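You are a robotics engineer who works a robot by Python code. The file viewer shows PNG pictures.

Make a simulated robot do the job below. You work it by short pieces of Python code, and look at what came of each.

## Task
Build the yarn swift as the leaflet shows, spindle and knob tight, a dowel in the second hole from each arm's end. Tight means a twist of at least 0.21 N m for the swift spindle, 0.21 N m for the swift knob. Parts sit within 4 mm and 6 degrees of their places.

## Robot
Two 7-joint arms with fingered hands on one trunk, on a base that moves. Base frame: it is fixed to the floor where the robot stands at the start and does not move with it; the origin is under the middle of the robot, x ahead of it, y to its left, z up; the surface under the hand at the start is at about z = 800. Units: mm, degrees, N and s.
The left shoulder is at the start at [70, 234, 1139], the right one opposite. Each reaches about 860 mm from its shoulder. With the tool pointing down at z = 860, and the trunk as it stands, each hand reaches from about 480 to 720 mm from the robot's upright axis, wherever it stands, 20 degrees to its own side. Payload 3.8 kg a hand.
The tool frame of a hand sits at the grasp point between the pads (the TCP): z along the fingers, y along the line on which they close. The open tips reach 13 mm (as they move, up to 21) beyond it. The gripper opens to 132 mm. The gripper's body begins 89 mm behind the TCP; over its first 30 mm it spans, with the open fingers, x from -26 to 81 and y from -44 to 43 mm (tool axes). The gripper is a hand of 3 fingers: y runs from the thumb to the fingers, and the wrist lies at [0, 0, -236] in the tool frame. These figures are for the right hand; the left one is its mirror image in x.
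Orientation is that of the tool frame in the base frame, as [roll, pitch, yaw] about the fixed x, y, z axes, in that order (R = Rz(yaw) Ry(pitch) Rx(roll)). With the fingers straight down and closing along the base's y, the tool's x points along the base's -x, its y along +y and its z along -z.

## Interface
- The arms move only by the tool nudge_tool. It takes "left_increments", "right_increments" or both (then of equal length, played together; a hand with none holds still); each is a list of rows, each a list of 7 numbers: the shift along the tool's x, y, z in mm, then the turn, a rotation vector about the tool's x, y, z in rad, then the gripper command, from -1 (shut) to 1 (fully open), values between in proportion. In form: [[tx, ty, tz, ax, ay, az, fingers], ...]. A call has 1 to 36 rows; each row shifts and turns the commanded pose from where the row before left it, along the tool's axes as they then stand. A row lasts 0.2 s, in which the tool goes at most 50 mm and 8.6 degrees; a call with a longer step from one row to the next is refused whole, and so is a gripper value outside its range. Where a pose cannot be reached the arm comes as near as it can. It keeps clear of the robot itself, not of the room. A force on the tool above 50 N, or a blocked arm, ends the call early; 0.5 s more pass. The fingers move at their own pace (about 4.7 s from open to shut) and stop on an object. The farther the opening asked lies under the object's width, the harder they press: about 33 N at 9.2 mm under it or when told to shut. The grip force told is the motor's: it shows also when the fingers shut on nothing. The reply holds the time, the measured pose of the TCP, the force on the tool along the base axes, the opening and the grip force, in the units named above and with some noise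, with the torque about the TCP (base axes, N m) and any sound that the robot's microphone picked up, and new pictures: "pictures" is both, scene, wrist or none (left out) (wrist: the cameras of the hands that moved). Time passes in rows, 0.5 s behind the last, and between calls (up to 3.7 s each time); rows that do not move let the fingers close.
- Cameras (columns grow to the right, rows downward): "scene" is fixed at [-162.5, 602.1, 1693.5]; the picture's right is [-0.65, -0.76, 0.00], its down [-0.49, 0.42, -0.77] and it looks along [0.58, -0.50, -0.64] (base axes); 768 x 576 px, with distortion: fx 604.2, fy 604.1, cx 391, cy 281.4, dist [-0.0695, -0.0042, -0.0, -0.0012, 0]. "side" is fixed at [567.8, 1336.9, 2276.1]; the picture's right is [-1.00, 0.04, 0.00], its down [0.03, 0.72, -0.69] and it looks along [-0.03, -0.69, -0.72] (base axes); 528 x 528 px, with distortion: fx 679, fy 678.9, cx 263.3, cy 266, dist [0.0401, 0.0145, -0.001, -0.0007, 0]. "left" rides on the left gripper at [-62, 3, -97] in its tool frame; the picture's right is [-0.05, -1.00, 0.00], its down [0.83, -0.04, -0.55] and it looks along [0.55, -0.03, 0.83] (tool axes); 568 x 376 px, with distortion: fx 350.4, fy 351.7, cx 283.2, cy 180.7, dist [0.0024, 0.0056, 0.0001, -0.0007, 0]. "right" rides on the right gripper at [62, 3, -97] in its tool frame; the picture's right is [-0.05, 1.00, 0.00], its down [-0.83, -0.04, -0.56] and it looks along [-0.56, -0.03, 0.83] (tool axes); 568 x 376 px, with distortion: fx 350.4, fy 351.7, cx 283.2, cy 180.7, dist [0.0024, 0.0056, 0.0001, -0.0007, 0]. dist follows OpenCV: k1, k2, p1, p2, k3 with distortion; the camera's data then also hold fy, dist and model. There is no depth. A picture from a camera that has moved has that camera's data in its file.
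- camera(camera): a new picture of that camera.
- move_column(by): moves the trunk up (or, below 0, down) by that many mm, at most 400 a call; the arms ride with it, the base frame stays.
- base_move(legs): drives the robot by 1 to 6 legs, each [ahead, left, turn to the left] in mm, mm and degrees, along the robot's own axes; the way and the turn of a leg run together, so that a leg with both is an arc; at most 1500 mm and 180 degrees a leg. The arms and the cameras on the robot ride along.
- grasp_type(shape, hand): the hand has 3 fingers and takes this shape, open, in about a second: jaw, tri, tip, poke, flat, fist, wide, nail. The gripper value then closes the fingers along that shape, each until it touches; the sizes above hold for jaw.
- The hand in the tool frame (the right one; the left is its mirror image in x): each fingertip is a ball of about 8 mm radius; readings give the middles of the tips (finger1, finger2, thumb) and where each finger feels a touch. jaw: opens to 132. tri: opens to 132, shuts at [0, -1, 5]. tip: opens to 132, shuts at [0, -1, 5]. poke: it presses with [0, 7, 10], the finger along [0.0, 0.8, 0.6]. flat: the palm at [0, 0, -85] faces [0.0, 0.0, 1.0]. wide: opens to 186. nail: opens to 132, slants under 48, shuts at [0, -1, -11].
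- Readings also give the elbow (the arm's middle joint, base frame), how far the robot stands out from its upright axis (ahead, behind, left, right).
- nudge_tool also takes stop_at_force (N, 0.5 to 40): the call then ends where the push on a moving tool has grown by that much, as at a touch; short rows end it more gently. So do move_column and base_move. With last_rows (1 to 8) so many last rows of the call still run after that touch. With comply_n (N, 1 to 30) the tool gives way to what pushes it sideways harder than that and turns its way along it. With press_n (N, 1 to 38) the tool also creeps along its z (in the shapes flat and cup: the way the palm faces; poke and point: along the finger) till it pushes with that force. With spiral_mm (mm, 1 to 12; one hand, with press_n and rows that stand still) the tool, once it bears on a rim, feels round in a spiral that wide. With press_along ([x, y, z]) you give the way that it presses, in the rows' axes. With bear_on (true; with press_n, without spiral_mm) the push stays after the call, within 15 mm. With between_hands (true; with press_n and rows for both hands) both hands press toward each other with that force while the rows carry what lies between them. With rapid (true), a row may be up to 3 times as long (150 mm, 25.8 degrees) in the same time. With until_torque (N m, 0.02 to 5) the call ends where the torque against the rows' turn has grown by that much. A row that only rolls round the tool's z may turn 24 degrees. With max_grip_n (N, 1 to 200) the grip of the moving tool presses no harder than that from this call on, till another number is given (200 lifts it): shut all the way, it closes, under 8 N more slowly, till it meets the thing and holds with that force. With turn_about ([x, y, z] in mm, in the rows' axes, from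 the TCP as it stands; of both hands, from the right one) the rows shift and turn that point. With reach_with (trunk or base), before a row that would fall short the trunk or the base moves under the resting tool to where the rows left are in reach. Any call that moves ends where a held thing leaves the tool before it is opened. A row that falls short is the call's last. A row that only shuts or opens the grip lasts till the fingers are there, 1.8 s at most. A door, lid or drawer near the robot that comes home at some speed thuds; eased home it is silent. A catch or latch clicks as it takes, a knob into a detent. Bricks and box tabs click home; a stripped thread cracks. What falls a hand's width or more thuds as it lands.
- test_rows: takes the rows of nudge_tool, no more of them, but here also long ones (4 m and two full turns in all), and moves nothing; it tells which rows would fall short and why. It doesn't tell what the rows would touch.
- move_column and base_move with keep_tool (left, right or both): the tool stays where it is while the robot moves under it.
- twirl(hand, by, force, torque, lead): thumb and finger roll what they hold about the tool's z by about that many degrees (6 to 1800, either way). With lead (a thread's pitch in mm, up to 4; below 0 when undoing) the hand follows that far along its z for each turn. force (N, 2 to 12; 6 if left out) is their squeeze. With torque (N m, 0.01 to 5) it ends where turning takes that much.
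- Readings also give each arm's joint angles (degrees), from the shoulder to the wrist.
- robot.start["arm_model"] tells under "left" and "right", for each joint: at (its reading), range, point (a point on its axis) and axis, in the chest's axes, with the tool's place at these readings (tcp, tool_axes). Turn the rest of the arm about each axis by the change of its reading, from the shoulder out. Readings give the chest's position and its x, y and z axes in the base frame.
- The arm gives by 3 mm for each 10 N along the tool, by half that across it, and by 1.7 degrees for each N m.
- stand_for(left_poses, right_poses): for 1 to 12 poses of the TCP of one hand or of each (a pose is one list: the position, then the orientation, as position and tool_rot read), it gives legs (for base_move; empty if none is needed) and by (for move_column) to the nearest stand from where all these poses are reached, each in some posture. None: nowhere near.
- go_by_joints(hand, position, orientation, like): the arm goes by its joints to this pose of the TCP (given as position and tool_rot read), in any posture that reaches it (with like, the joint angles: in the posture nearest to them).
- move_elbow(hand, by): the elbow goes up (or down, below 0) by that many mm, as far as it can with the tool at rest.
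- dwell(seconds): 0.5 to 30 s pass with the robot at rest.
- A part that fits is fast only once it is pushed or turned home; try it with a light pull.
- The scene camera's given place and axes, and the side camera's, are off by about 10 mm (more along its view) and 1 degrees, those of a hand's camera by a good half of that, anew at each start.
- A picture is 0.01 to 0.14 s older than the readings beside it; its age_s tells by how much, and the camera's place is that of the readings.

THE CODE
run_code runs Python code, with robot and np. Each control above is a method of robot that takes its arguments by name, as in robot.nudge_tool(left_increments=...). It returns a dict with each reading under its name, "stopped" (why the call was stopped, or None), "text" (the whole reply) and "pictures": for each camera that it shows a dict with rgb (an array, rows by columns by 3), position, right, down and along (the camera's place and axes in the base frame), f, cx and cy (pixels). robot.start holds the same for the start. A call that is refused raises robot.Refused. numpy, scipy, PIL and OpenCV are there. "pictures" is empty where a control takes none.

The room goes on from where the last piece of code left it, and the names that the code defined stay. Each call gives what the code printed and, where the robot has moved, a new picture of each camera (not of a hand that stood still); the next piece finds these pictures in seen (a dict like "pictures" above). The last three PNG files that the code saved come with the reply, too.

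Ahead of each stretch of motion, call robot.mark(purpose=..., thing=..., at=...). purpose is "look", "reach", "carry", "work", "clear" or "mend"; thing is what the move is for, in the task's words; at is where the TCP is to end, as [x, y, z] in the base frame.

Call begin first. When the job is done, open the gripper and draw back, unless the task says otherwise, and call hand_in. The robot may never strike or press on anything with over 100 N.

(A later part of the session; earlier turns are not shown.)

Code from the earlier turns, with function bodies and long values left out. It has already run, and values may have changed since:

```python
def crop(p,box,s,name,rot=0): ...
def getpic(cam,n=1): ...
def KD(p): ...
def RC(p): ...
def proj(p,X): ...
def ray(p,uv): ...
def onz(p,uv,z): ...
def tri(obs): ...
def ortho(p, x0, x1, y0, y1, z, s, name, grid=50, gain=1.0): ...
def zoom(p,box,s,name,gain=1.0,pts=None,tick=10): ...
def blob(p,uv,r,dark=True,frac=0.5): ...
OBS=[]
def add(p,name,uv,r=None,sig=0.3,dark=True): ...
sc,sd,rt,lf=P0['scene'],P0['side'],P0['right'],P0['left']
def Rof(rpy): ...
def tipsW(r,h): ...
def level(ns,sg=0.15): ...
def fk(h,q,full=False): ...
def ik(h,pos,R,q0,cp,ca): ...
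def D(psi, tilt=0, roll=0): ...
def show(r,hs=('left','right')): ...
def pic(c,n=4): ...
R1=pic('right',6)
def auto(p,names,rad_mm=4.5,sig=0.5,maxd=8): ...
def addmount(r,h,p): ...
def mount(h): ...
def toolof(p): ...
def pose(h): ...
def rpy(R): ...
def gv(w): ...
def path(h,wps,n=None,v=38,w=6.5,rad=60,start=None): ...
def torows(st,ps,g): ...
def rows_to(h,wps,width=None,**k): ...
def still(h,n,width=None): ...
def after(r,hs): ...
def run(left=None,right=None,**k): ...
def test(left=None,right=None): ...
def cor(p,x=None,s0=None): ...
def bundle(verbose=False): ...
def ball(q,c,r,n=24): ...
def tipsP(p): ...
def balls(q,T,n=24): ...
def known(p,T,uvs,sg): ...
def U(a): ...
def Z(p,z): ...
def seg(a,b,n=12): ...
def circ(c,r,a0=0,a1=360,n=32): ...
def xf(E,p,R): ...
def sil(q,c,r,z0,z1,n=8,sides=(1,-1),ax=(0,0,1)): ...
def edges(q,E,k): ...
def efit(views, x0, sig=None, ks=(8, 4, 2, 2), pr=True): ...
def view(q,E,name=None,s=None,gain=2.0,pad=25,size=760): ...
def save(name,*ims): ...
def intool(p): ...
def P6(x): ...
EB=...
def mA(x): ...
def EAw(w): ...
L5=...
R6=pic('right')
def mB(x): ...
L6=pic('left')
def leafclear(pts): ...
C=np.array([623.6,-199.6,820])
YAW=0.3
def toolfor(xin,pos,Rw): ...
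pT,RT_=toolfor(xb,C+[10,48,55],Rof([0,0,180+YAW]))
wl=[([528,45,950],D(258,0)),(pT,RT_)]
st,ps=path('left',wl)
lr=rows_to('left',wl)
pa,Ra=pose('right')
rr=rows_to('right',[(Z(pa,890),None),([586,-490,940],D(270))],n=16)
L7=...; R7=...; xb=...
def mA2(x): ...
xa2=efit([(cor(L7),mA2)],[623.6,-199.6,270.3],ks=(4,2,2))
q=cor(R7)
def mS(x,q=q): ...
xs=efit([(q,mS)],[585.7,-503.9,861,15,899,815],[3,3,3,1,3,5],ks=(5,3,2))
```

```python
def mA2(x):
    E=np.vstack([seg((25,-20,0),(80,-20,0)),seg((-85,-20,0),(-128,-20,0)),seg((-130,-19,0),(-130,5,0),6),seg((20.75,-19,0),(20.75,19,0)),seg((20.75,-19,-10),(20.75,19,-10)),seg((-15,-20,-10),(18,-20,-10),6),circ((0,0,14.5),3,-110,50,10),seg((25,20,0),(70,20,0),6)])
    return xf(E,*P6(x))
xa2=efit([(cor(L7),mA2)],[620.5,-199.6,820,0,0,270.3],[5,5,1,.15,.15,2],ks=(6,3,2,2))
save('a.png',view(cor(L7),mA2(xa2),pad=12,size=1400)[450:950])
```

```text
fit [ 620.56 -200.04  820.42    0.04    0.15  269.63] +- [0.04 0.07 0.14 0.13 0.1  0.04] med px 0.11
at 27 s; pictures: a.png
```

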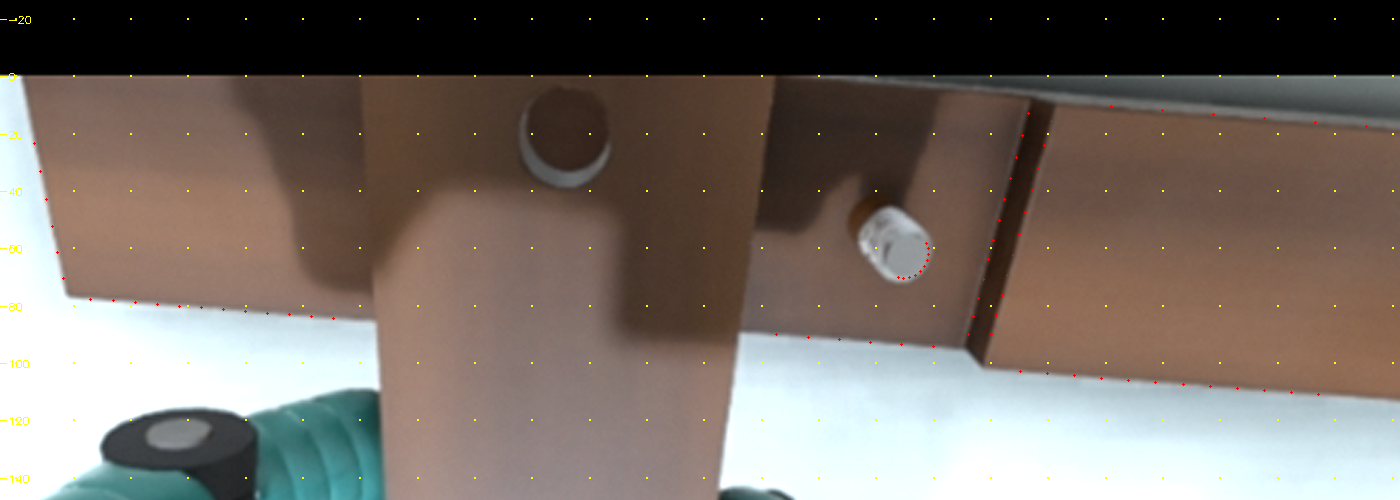

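```python
OBS[:]=[o for o in OBS if o[0] is not L7 and o[0] is not R7]
robot.mark(purpose='reach',thing='swift spindle',at=[588,-503,850])
r=robot.grasp_type(shape='tip',hand='right'); after(r,['right']); print(r['right_fingertips'])
CL=xa2[:3].copy(); YL=xa2[5]-90
pT,RT_=toolfor(xb,CL+[0,0,28],Rof([0,0,YL]))
lr=rows_to('left',[(pT+[0,0,14],RT_),(pT,None)],n=8,rad=10)
rr=rows_to('right',[([588.4,-503,925],D(270))],n=8,width=46)
robot.mark(purpose='carry',thing='upper swift foot',at=(pT-[0,0,28]).tolist())
r=run(lr,rr); print(r['right_fingertips'])
L8=pic('left'); R8=pic('right')
xb=efit([(intool(L8),mB)],xb)
def mA3(x): return xf(np.vstack([seg((32,-20,0),(80,-20,0)),seg((-32,-20,0),(-80,-20,0)),circ((0,0,14.5),3,0,360,16)]),*P6(x))
save('a.png',view(cor(L8),mA3(xa2),gain=2.5),view(cor(L8),mA3(xa2)[-16:],pad=14,gain=2.5))
```

```text
t 27.7 stopped: None
right [585.6, -490.6, 940.2] [-179.9, -0.1, -90.3] F [-0.3, 0.7, 0.0] T [0.0, 0.0, -0.03] w 131.5 g 0.1
   left_touch : [[-11.1, 19.7, 5.1], [12.3, 20.6, 5.4], [-0.3, -19.7, 2.3]]
    right pose [ 586.5 -490.9  940.5] [-179.86   -0.1   -90.21] q [107.9, 105.1, -90.0, 112.3, -76.9, 80.1, 29.3]
[[12.2, 73.5, 6.0], [-12.1, 73.0, 5.6], [-0.1, -71.2, 5.3]]
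t 29.8 stopped: None
left [571.1, -199.0, 843.4] [179.3, 1.9, -179.8] F [0.5, 0.2, -0.7] T [0.0, 0.06, -0.02] w 35.1 g 33.0
right [587.1, -503.0, 924.4] [179.8, 0.1, -90.0] F [0.0, -0.3, -0.7] T [0.04, 0.0, 0.0] w 40.4 g 0.0
   left_touch : [[-10.8, 20.4, 5.6], [11.9, 20.6, 5.1], [0.3, -20.2, 2.7]]
   left joints allow a turn about the tool's z of : [170.0, -170.0]
   right joints allow a turn about the tool's z of : [140.0, -190.0]
    left pose [ 571.  -200.4  844.5] [ 179.33    1.87 -179.81] q [111.4, 15.4, -82.8, 86.0, -91.9, 81.9, 4.3]
    right pose [ 587.2 -502.3  924.5] [179.73   0.06 -89.92] q [105.8, 105.1, -91.0, 110.6, -77.3, 77.9, 26.6]
[[12.8, 25.3, 5.0], [-11.5, 25.5, 4.8], [0.4, -28.0, 2.8]]
fit [-49.48   0.4   -2.57 181.     1.58   0.21] +- [0.04 0.04 0.17 0.45 0.08 0.03] med px 0.13
at 30 s; pictures: scene, right, left, side, a.png
```

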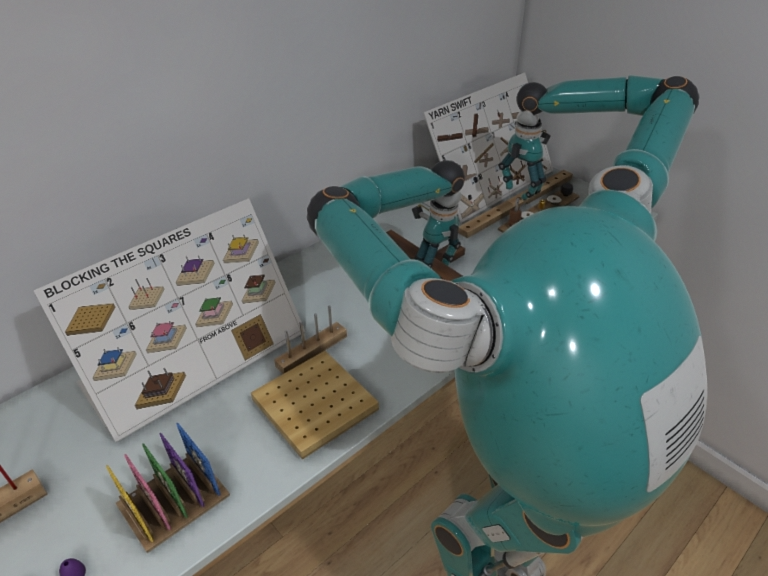

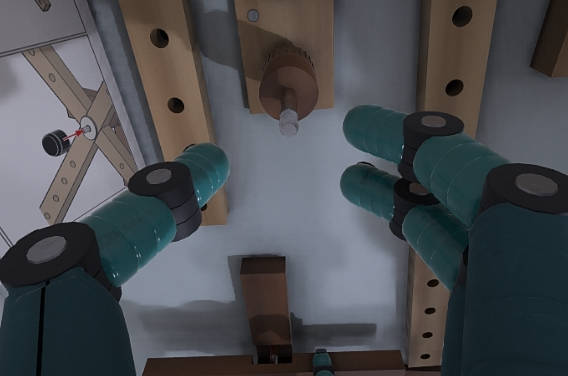

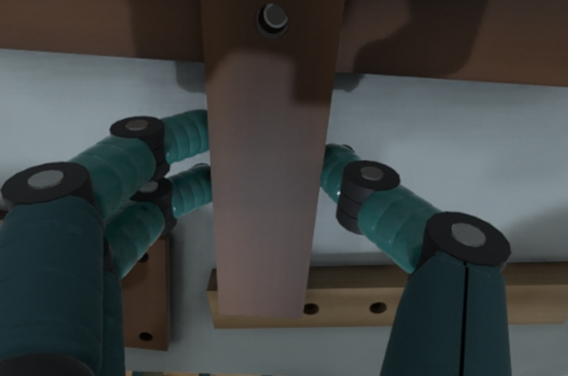

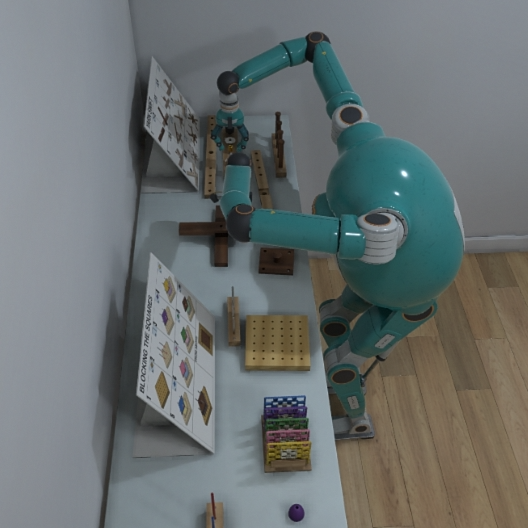

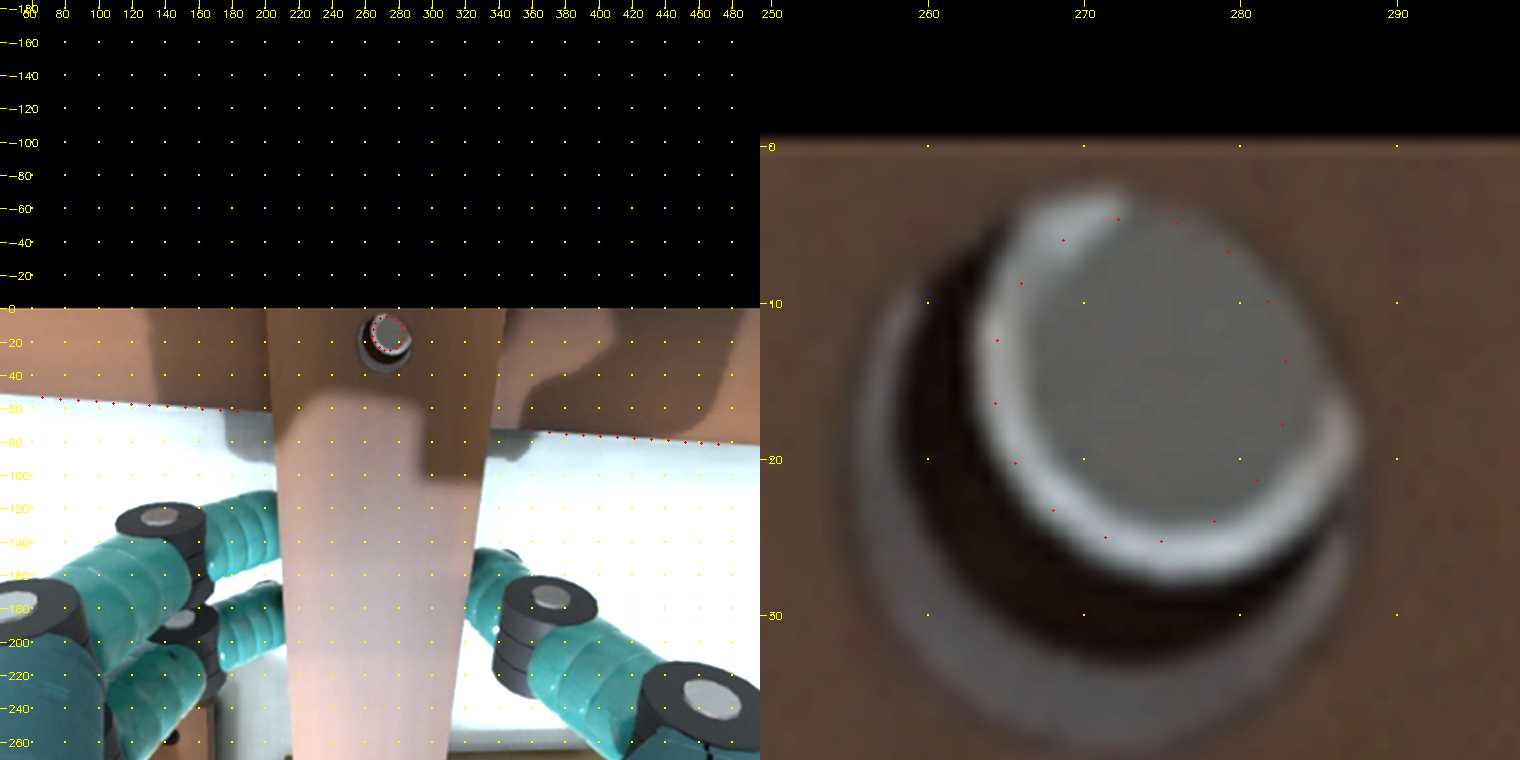

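```python
def mA3(x): return xf(np.vstack([seg((32,-20,0),(80,-20,0)),seg((-32,-20,0),(-80,-20,0)),circ((0,0,13.5),4,170,310,14)]),*P6(x))
xa3=efit([(cor(L8),mA3)],xa2+[0,-.8,0,0,0,0],[2,2,.5,.1,.1,1],ks=(2,2,2))
a,R=toolof(L8); print('hole now',a+R@xb[:3],rpy(R@Rof(xb[3:6])))
CL=xa3[:3].copy(); YL=xa3[5]-90
pT,RT_=toolfor(xb,Z(CL,820),Rof([0,0,YL]))
st=pose('left')
lr=torows(st,[(pT+[0,0,dz],RT_) for dz in (26,23,19,15,12,9,6,3,1,-1)],-1)
r=run(lr,stop_at_force=4)
L9=pic('left'); xb2=efit([(intool(L9),mB)],xb); a,R=toolof(L9); print('foot top',a+R@xb2[:3],rpy(R@Rof(xb2[3:6])),'target',pT)
```

```text
fit [ 620.77 -200.6   820.17    0.08    0.15  269.66] +- [0.09 0.06 0.4  0.09 0.1  0.04] med px 0.08
hole now [ 620.41012161 -199.85387445  848.65420158] [  0.31636942   0.28998892 179.9966076 ]
t 31.9 stopped: stopped in row 8 (left hand): the force on the tool changed by as much as was asked; the commanded pose now lies on the row's line, as far along as the tool got
left [572.2, -200.8, 825.0] [179.1, 1.5, 179.6] F [0.2, 0.1, 0.8] T [-0.01, -0.02, -0.02] w 35.6 g 33.0
   left_touch : [[-11.6, 19.8, 4.0], [12.0, 19.2, 4.2], [-0.5, -19.4, 2.7]]
   left joints allow a turn about the tool's z of : [170.0, -170.0]
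   stopped in row 8 (left hand) : the force on the tool changed by as much as was asked; the commanded pose now lies on the row's line, as far along as the tool got
    left pose [ 572.7 -201.1  824.8] [179.1    1.47 179.65] q [109.8, 14.3, -84.1, 84.4, -93.1, 80.7, 3.2]
fit [-49.03   0.23  -5.38 180.97  -1.01   0.24] +- [0.06 0.04 0.16 0.35 0.07 0.03] med px 0.1
foot top [ 621.56564358 -201.28172556  831.42374594] [  0.06742395   2.47784917 179.39094095] target [ 571.38402614 -200.81617469  816.05164057]
at 32 s; pictures: scene, right, left, side
```

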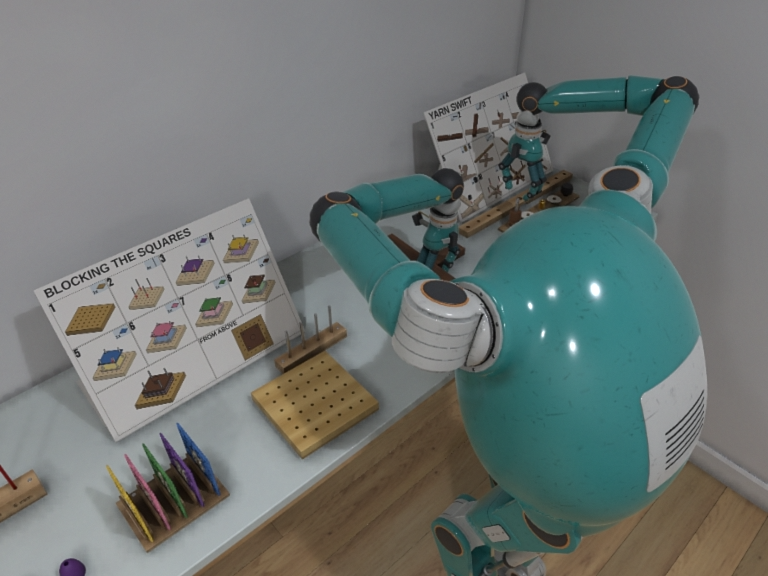

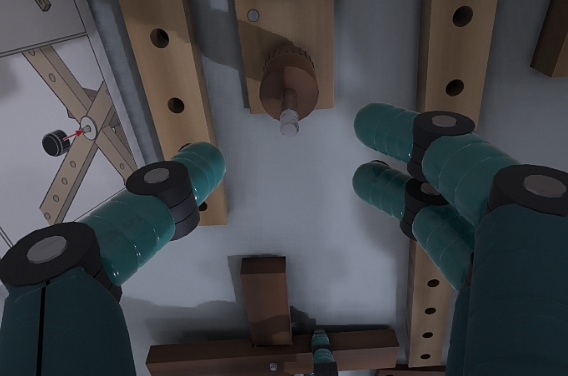

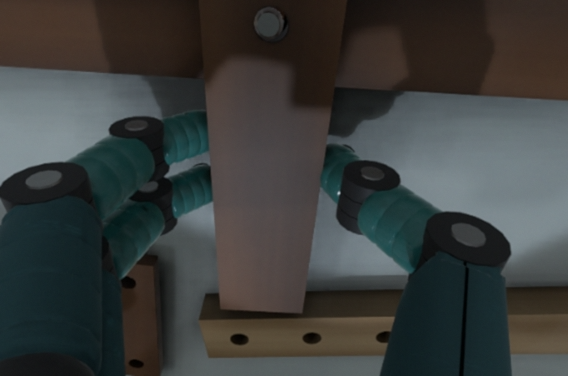

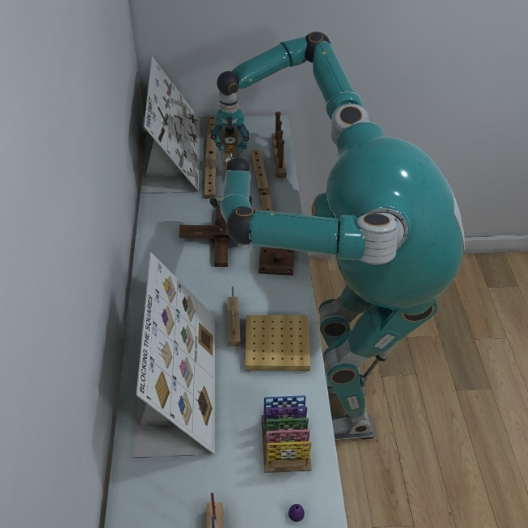

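```python
def mA4(x): return xf(np.vstack([seg((28,-20,0),(80,-20,0)),seg((-28,-20,0),(-80,-20,0)),circ((0,0,14.5),3,0,360,16)]),*P6(x))
def mB2(x): return xf(EB,*P6(x))
xb2=efit([(intool(L9),mB2)],xb2); a,R=toolof(L9); wb=np.r_[a+R@xb2[:3],rpy(R@Rof(xb2[3:6]))]; print('B',wb.round(2))
xa4=efit([(cor(L9),mA4)],xa3,[2,2,.5,.1,.1,1],ks=(4,2,2))
R9=pic('right')
E=np.vstack([mA4(xa4)[-16:],xf(circ((0,0,0),5),*P6(wb))])
save('a.png',view(cor(L9),np.vstack([mA4(xa4),mB2(wb)]),gain=2.5),view(cor(L9),E,pad=10,gain=2.5))
zoom(R9,(140,300,410,376),6,'b.png',gain=3.5)
```

```text
fit [-49.34   0.21  -5.34 180.94  -0.9    0.25] +- [0.44 0.04 0.16 0.35 0.17 0.03] med px 0.1
B [ 621.87 -201.3   831.39    0.04    2.37  179.39]
fit [ 622.08 -200.38  819.97    0.09    0.15  269.58] +- [0.08 0.06 0.3  0.09 0.1  0.04] med px 0.11
at 32 s; pictures: a.png, b.png
```

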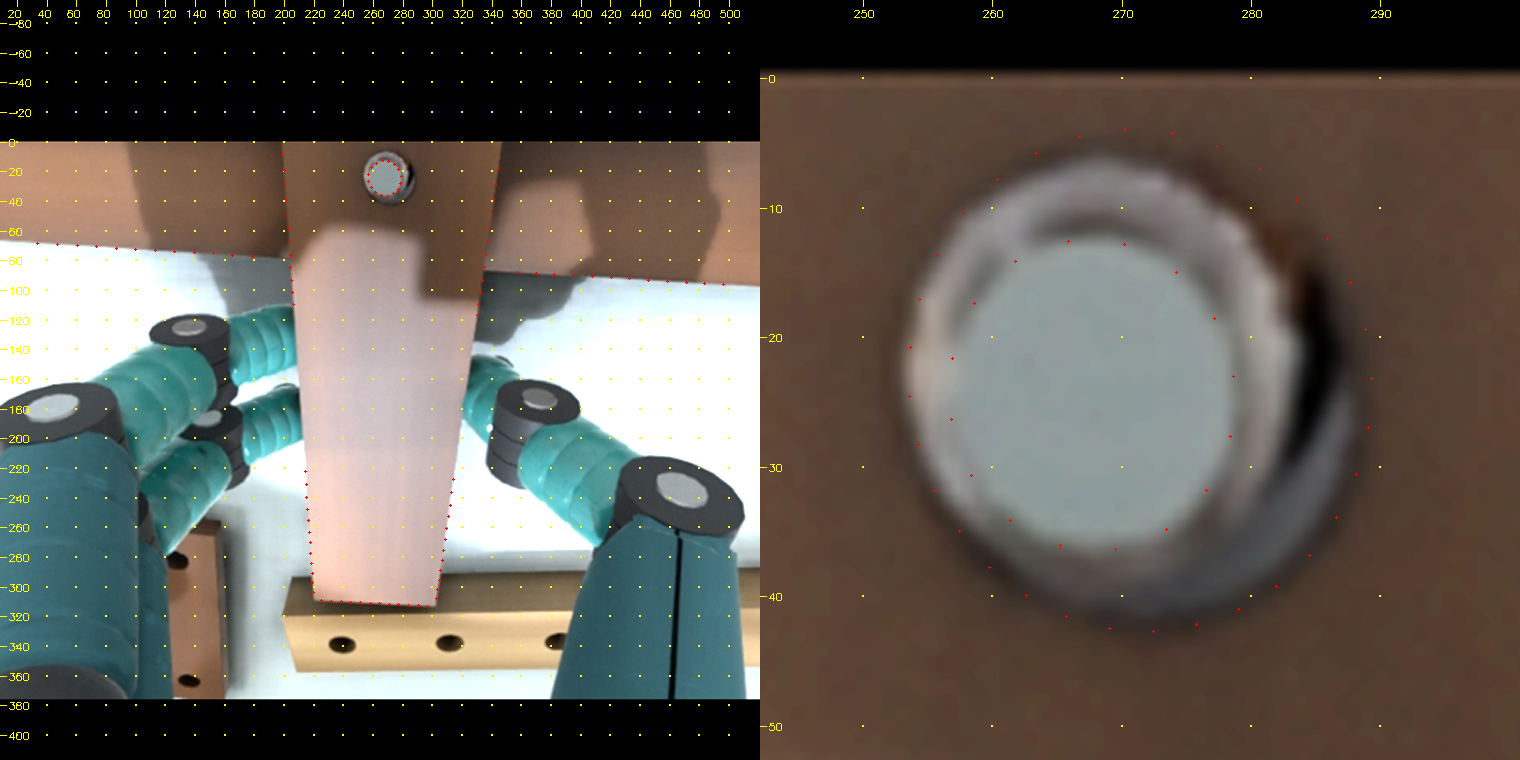

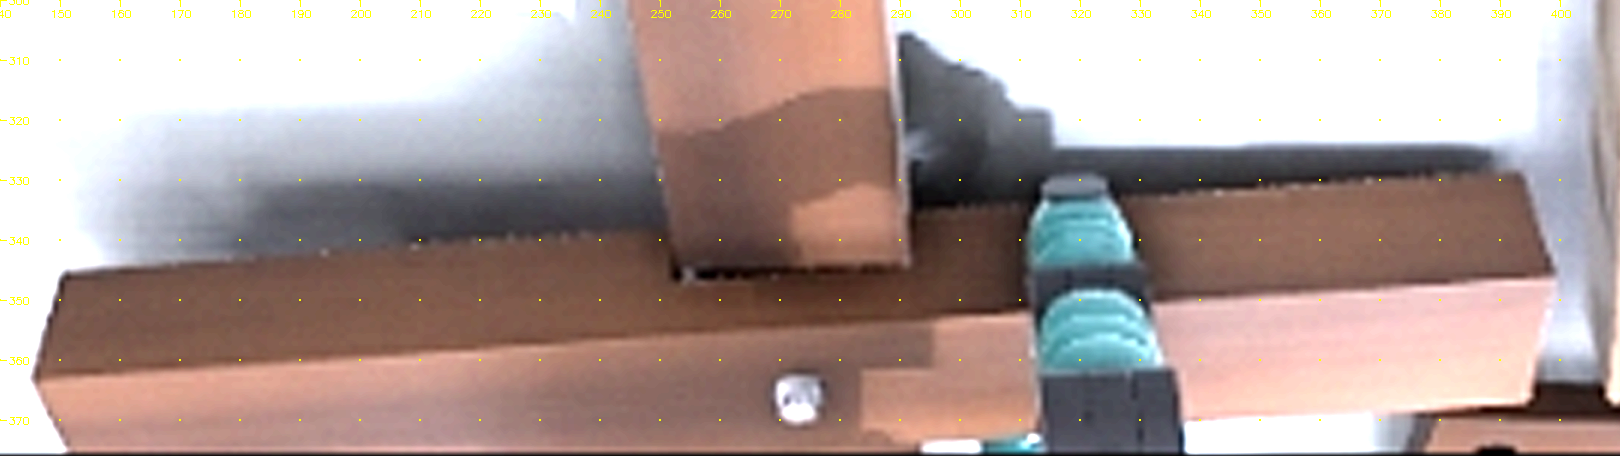

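```python
pT,RT_=toolfor(xb2,Z(xa4,820),Rof([0,0,xa4[5]-90]))
st=pose('left')
lr=torows(st,[(pT+[0,0,dz],RT_) for dz in (11.5,11,9.5,7,4,1.5,0)],-1)
r=run(lr,stop_at_force=4)
L10=pic('left'); xb3=efit([(intool(L10),mB2)],xb2); a,R=toolof(L10); wb=np.r_[a+R@xb3[:3],rpy(R@Rof(xb3[3:6]))]; print('B',wb.round(2),'target',pT)
xa5=efit([(cor(L10),mA4)],xa4,[2,2,.5,.1,.1,1],ks=(4,2,2))
```

```text
t 33.7 stopped: None
left [570.6, -200.3, 815.5] [178.9, -0.8, 179.9] F [0.5, 0.8, 2.4] T [-0.09, 0.01, 0.02] w 35.8 g 32.6
   left_touch : [[-10.1, 20.3, 3.6], [12.1, 20.5, 4.8], [0.6, -19.3, 4.1]]
   left joints allow a turn about the tool's z of : [170.0, -170.0]
    left pose [ 571.1 -199.7  815.8] [178.94  -0.78 179.9 ] q [108.5, 13.9, -84.0, 82.4, -91.8, 80.7, 1.2]
fit [-47.93  -0.53  -7.92 180.65  -2.26   0.71] +- [0.53 0.04 0.17 0.36 0.19 0.04] med px 0.12
B [ 619.17 -200.42  823.01   -0.4     1.47  179.15] target [ 572.66868842 -200.37008946  815.4339068 ]
fit [ 621.07 -200.13  820.65    0.07    0.15  269.47] +- [0.09 0.05 0.29 0.09 0.1  0.05] med px 0.18
at 34 s; pictures: scene, left, side
```

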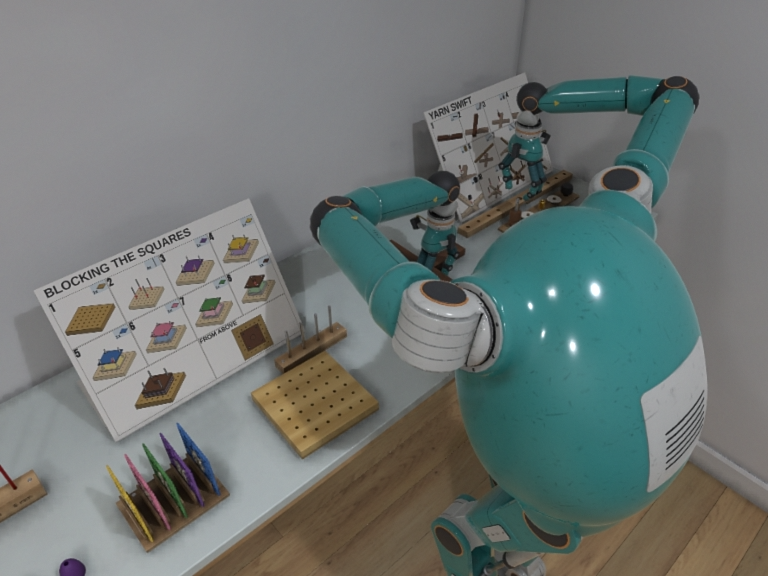

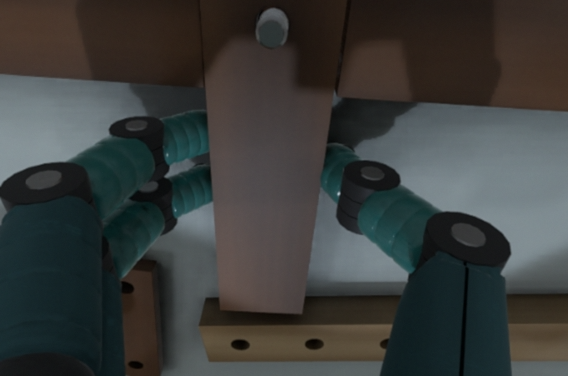

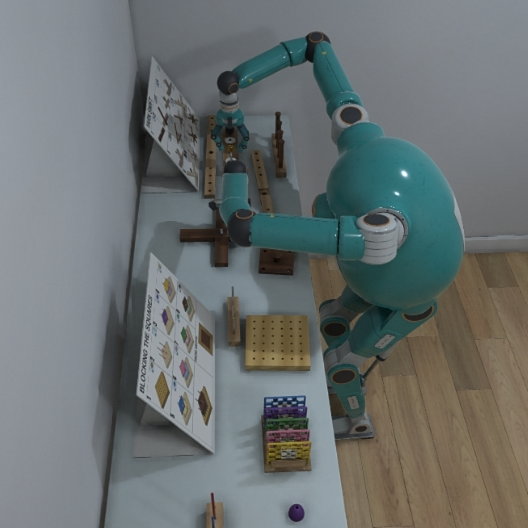

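```python
robot.mark(purpose='clear',thing='upper swift foot',at=[571,-200,816])
r=run(still('left',1,56))
L11=pic('left'); R11=pic('right')
def mB3(x): return xf(np.vstack([seg((22,s*20,0),(30,s*20,0),6) for s in(1,-1)]+[seg((35,s*20,0),(128,s*20,0)) for s in(1,-1)]+[seg((130,-19,0),(130,19,0))]),*P6(x))
wb=efit([(cor(L11),mB3)],wb); xa5=efit([(cor(L11),mA4)],xa5,[2,2,.5,.1,.1,1],ks=(4,2,2))
zoom(R11,(140,290,410,376),6,'b.png',gain=3.5)
zoom(L11,(170,0,380,130),7,'a.png',gain=3.)
```

```text
t 34.9 stopped: None
left [571.1, -201.4, 814.4] [178.9, -0.8, -180.0] F [0.0, 0.0, 0.2] T [-0.02, -0.01, 0.0] w 55.6 g 0.0
   left_mean force : [0.03, 0.13, 1.26]
   right_mean force : [-0.05, 0.08, -0.05]
   left joints allow a turn about the tool's z of : [170.0, -170.0]
    left pose [ 571.1 -200.5  814.7] [178.8   -0.84 179.98] q [108.4, 13.9, -84.1, 82.4, -91.8, 80.6, 1.2]
fit [ 620.36 -200.6   820.16   -0.12   -0.29  179.65] +- [0.62 0.07 0.35 0.35 0.31 0.06] med px 0.08
fit [ 621.13 -200.95  821.11    0.05    0.15  269.56] +- [0.1  0.07 0.29 0.09 0.1  0.05] med px 0.15
at 35 s; pictures: scene, left, side, b.png, a.png
```

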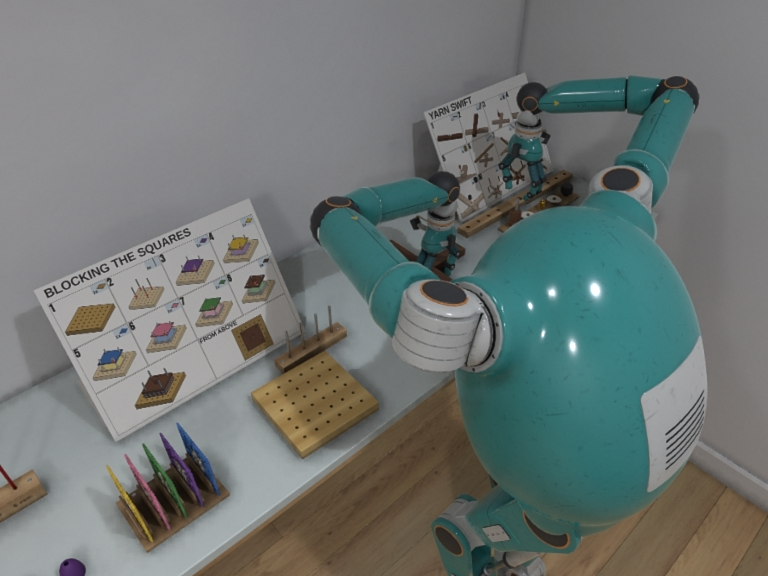

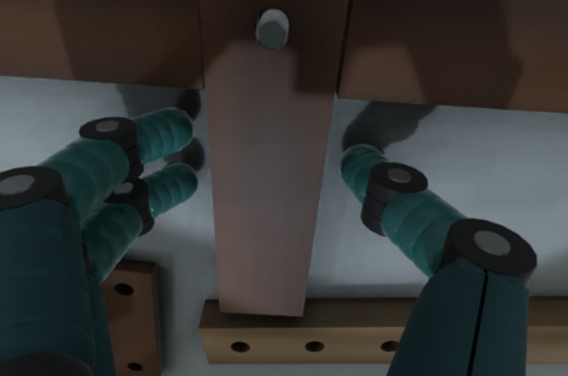

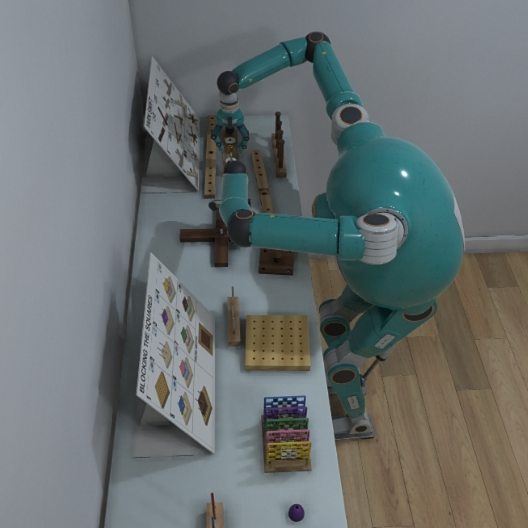

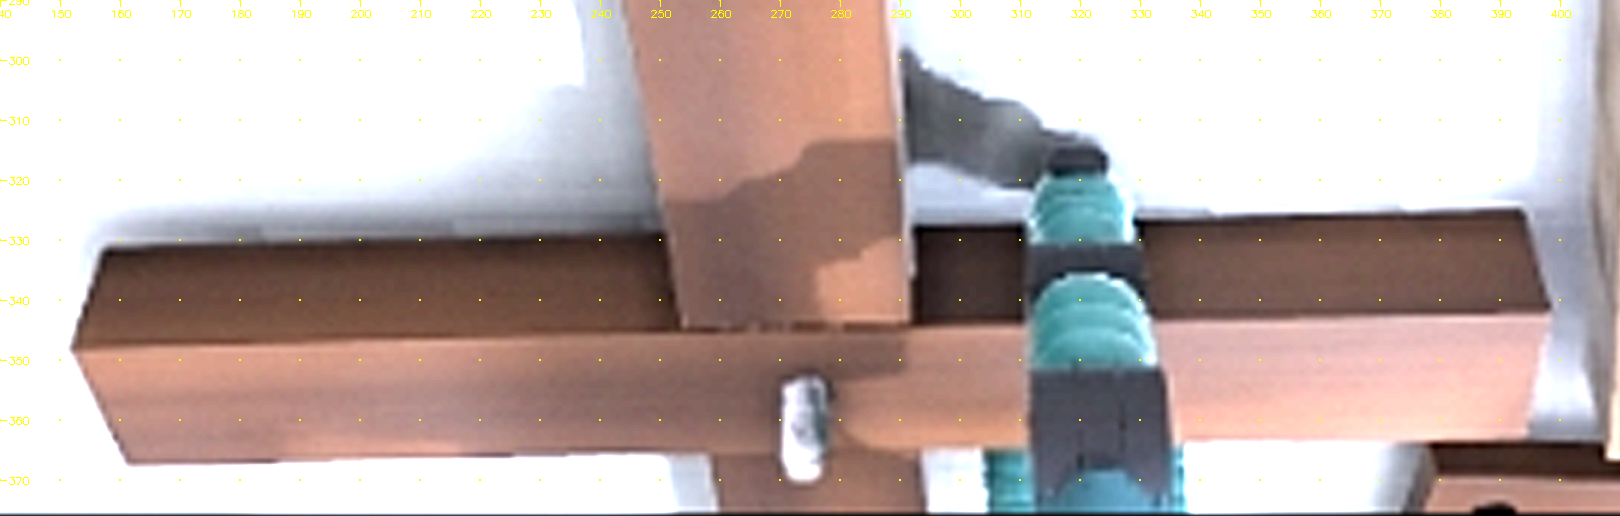

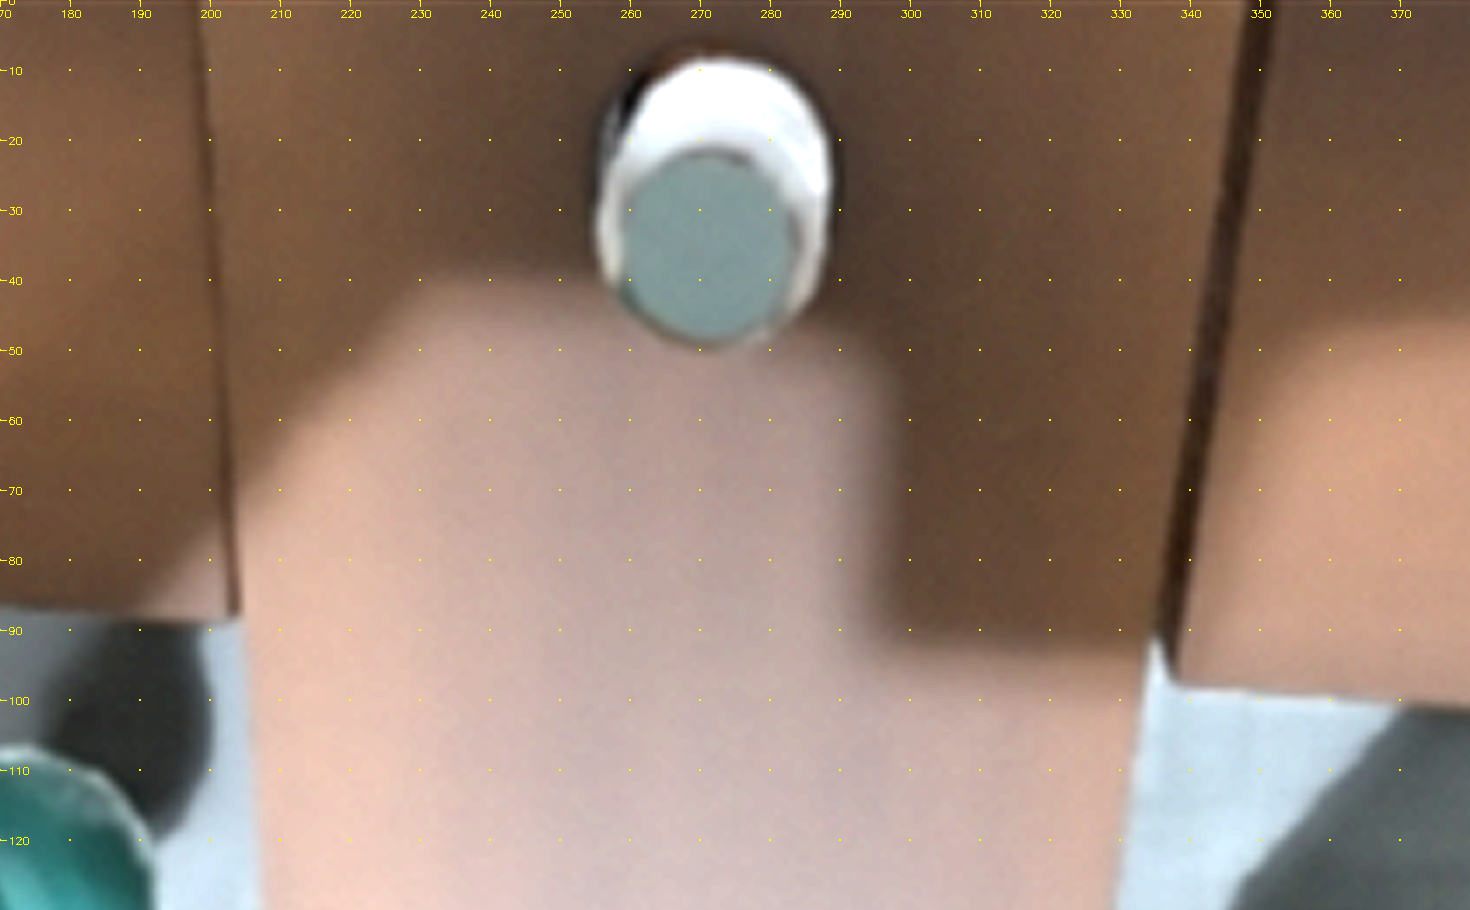

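```python
def mSp(q,x,lower=True):
    c=(x[0],x[1],0); z=x[2]
    a=np.degrees(np.arctan2(q['position'][1]-x[1],q['position'][0]-x[0]))
    E=[circ(Z(c,z),x[3],a+70,a+145,10),circ(Z(c,z),x[3],a-145,a-70,10),circ(Z(c,z),x[3],a-40,a+40,10),circ(Z(c,z+x[4]),3,a+130,a+230,8),sil(q,c,4,z+20,z+x[4]-2)]
    return np.vstack(E)
q=cor(R11)
xs=efit([(q,lambda x:mSp(q,x))],[588,-503,860,15,40],[3,3,.7,.3,3],ks=(5,3,2))
save('a.png',view(q,mSp(q,xs),gain=2.6))
CL=np.array([621.,-200.8,820]); gL=CL+112*U(89.6)
pb,Rb=pose('left')
lr=rows_to('left',[(Z(pb,866),D(185)),(Z(gL,866),D(269.6,15)),(Z(gL,818),None)],width=58,rad=25,w=8)
rr=rows_to('right',[([xs[0]+.4,xs[1],900],D(270)),([xs[0]+.4,xs[1],853],None)],n=len(lr),rad=10)
if test(lr,rr):
    robot.mark(purpose='reach',thing='swift spindle, and the foot to steady it',at=[xs[0],xs[1],853])
    r=run(lr,rr); print(r['right_fingertips'])
    L12=pic('left'); R12=pic('right')
```

```text
fit [ 587.7  -502.7   859.5    14.5    38.97] +- [0.04 0.25 0.65 0.07 0.3 ] med px 0.19
every row is in reach
left fingertips at the last pose, as now bent (base frame): [[587.0, -77.0, 809.0], [587.0, -101.0, 816.0], [658.0, -89.0, 813.0]]
right fingertips at the last pose, as now bent (base frame): [[558.0, -515.0, 847.0], [557.0, -491.0, 847.0], [620.0, -503.0, 849.0]]
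t 39.0 stopped: None
left [620.8, -87.5, 817.5] [-180.0, -15.3, -90.4] F [0.2, 0.6, -0.2] T [0.03, -0.01, 0.01] w 58.2 g 0.1
right [586.7, -502.5, 851.6] [179.8, 0.1, -90.0] F [0.0, 0.6, -0.6] T [0.03, -0.02, 0.0] w 45.2 g 0.1
   left_touch : [[-15.7, 38.0, 13.8], None, None]
   left joints allow a turn about the tool's z of : [250.0, -90.0]
   right joints allow a turn about the tool's z of : [140.0, -200.0]
    left pose [621.5 -86.6 816.6] [-179.97  -15.17  -90.44] q [96.9, 42.2, -78.6, 101.7, -95.1, 66.9, 79.5]
    right pose [ 588.5 -504.2  852.4] [179.73   0.07 -90.01] q [97.6, 101.3, -94.1, 110.0, -82.0, 67.0, 28.0]
[[11.4, 30.1, 5.5], [-12.1, 30.7, 5.0], [0.2, -31.5, 4.8]]
at 39 s; pictures: scene, right, left, side, a.png
```

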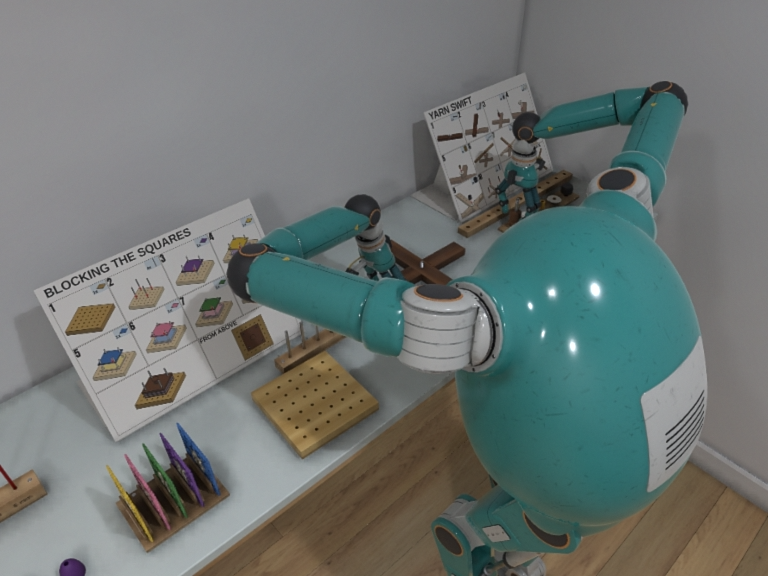

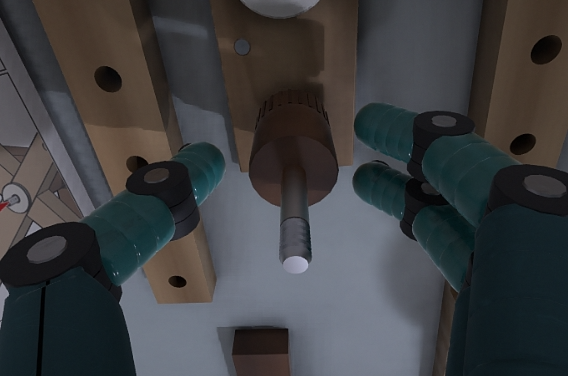

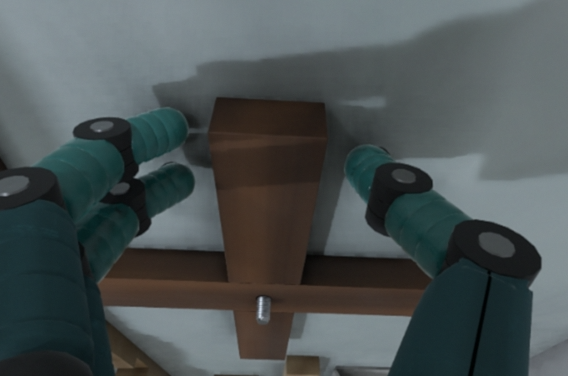

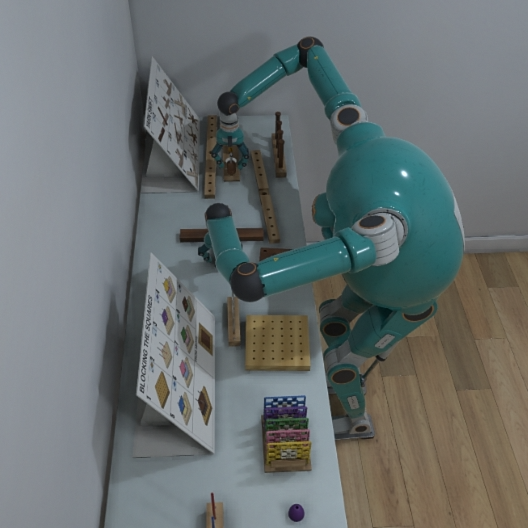

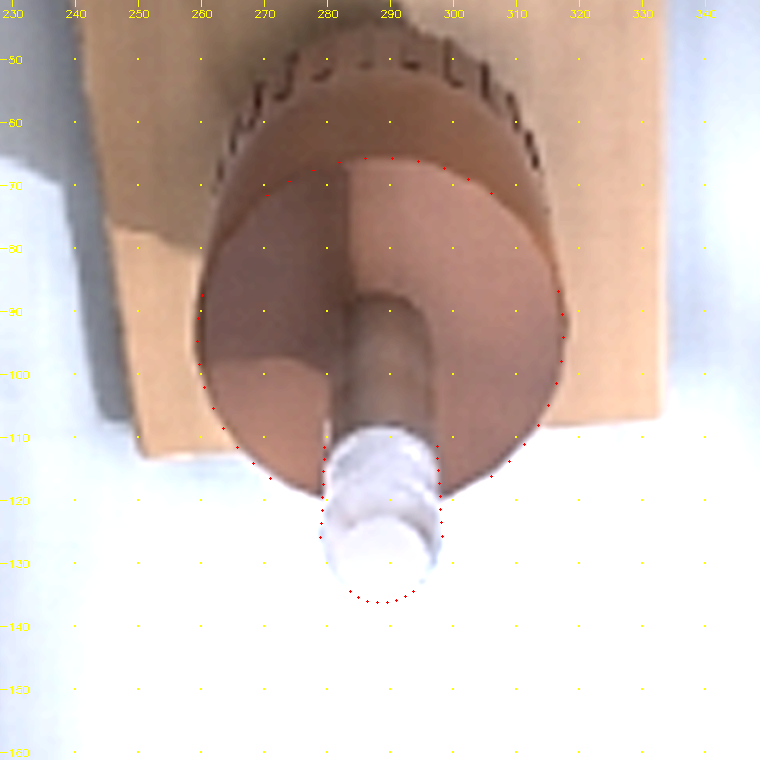

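```python
def azi(q,c): return np.degrees(np.arctan2(q['position'][1]-c[1],q['position'][0]-c[0]))
def mSp2(q,x,bot):
    a=azi(q,x); return np.vstack([mSp(q,x),circ(Z(x,bot),x[3],a-55,a+55,12),circ(Z(x,x[2]+x[4]),3,a-60,a+60,6)])
qs=[cor(R12),cor(R11),cor(R7),cor(R1),cor(rt)]
views=[(q,(lambda x,q=q,i=i:mSp2(q,np.r_[x[:3]+x[6+3*i:9+3*i],x[3:5]],x[5]+x[8+3*i]))) for i,q in enumerate(qs)]
xs=efit(views,[587.7,-503,859.5,14.5,39,820]+[0]*15,[3,3,3,1,3,5]+[.7]*15,ks=(6,3,2,2))
x=np.r_[xs[:3]+xs[6:9],xs[3:5]]
a,R=toolof(R12); print('spindle shoulder in tool',R.T@(x[:3]-a))
def mA5(x): return xf(np.vstack([seg((-128,s*20,0),(-25,s*20,0)) for s in(1,-1)]+[seg((-130,-19,z),(-130,19,z)) for z in (0,-20)]+[seg((20,s*25,0),(20,s*80,0)) for s in (1,-1)]),*P6(x))
xa6=efit([(cor(L12),mA5)],[*CL,0,0,269.6],[3,3,1,.2,.2,1]); a,R=toolof(L12); print('foot in tool',R.T@(xa6[:3]+112*U(xa6[5]-180)-a))
save('a.png',view(qs[0],mSp2(qs[0],x,xs[5]+xs[8]),gain=3),view(cor(L12),mA5(xa6)))
```

```text
fit [ 587.69 -503.58  858.85   14.48   39.21  818.16    0.13   -0.47   -0.4     0.01    0.93    0.33    0.66    0.56    0.9    -0.62   -0.44   -0.29   -0.18
   -0.62   -0.61] +- [0.34 0.34 0.58 0.05 0.14 0.68 0.34 0.33 0.42 0.34 0.34 0.44 0.34 0.33 0.46 0.36 0.33 0.62 0.52 0.35 0.56] med px 0.14
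spindle shoulder in tool [-0.16920986  0.75878461 -6.06593665]
fit [ 620.41 -200.27  818.62   -0.     -0.33  269.59] +- [0.15 0.16 0.09 0.07 0.06 0.1 ] med px 0.23
foot in tool [ 2.10797146  0.25017597 -1.49762019]
at 39 s; pictures: a.png
```

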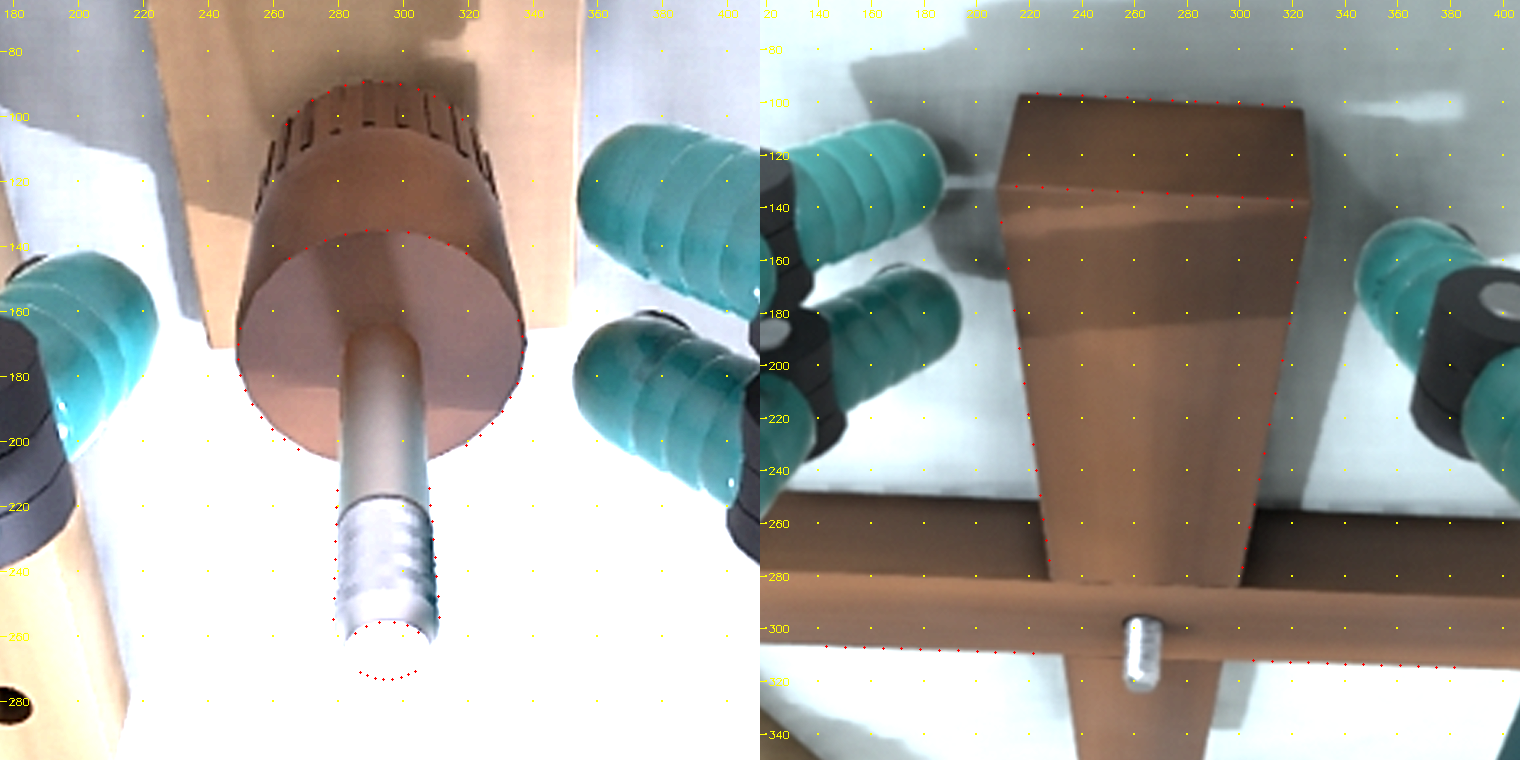

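```python
r=run(still('left',1,0),still('right',1,0),max_grip_n=20)
print(r['right_fingertips'])
pa,Ra=pose('right')
robot.mark(purpose='carry',thing='swift spindle',at=[623.5,-199.6,870])
r=run(right=torows((pa,Ra),[(pa+[0,0,dz],Ra) for dz in(3,8,13,18)],-1),stop_at_force=6)
R13=pic('right')
def mSp3(q,x):
    p,R=P6(x); ql=dict(q); ql['position']=R.T@(q['position']-p); return xf(mSp2(ql,np.array([0,0,0,14.45,39.2]),-40.5),p,R)
q=intool(R13); xs=efit([(q,lambda x:mSp3(q,x))],[0,.5,-6,180,0,0],[2,2,2,3,3,.01])
save('a.png',view(q,mSp3(q,xs),gain=3))
```

```text
t 40.9 stopped: None
left [620.8, -87.5, 817.4] [-180.0, -15.3, -90.5] F [-0.7, -0.1, -0.1] T [0.0, 0.0, 0.01] w 36.1 g 19.8
right [587.0, -502.2, 851.5] [179.8, 0.1, -90.0] F [-0.1, 0.0, 0.1] T [0.0, 0.0, 0.0] w 23.6 g 15.8
   left_mean force : [-0.24, -0.09, 0.35]
   left_touch : [[-12.3, 21.0, 4.6], [12.2, 20.4, 4.6], [0.1, -19.8, 3.9]]
   right_mean force : [0.1, -0.05, 0.37]
   right_touch : [[7.9, 14.2, 4.9], [-8.9, 13.9, 4.0], [-0.1, -12.9, 3.2]]
   left joints allow a turn about the tool's z of : [250.0, -90.0]
   right joints allow a turn about the tool's z of : [140.0, -200.0]
    left pose [621.5 -86.7 816.6] [-179.99  -15.15  -90.45] q [96.9, 42.2, -78.7, 101.7, -95.0, 66.9, 79.5]
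    right pose [ 588.7 -503.8  852.2] [179.73   0.08 -89.99] q [97.6, 101.3, -94.1, 110.0, -82.0, 67.1, 28.0]
[[12.1, 19.2, 5.1], [-12.3, 18.1, 5.0], [0.3, -20.9, 2.5]]
t 42.2 stopped: None
right [588.3, -503.2, 870.2] [179.9, 0.1, -90.0] F [0.7, 0.3, -0.9] T [0.02, 0.0, -0.02] w 22.6 g 20.6
   left_touch : [[-11.3, 20.1, 5.5], [11.5, 20.6, 4.6], [0.1, -20.9, 4.1]]
   right_touch : [[8.5, 15.1, 5.3], [-7.8, 14.4, 5.2], [0.6, -13.0, 4.2]]
   right joints allow a turn about the tool's z of : [140.0, -200.0]
    right pose [ 587.9 -503.4  870.5] [179.82   0.08 -90.05] q [99.0, 102.6, -92.6, 110.5, -80.9, 69.8, 27.7]
fit [ -0.18   1.29  -6.64 181.21  -0.25  -0.  ] +- [0.1  0.03 0.14 0.07 0.1  0.01] med px 0.2
at 42 s; pictures: scene, right, left, side, a.png
```

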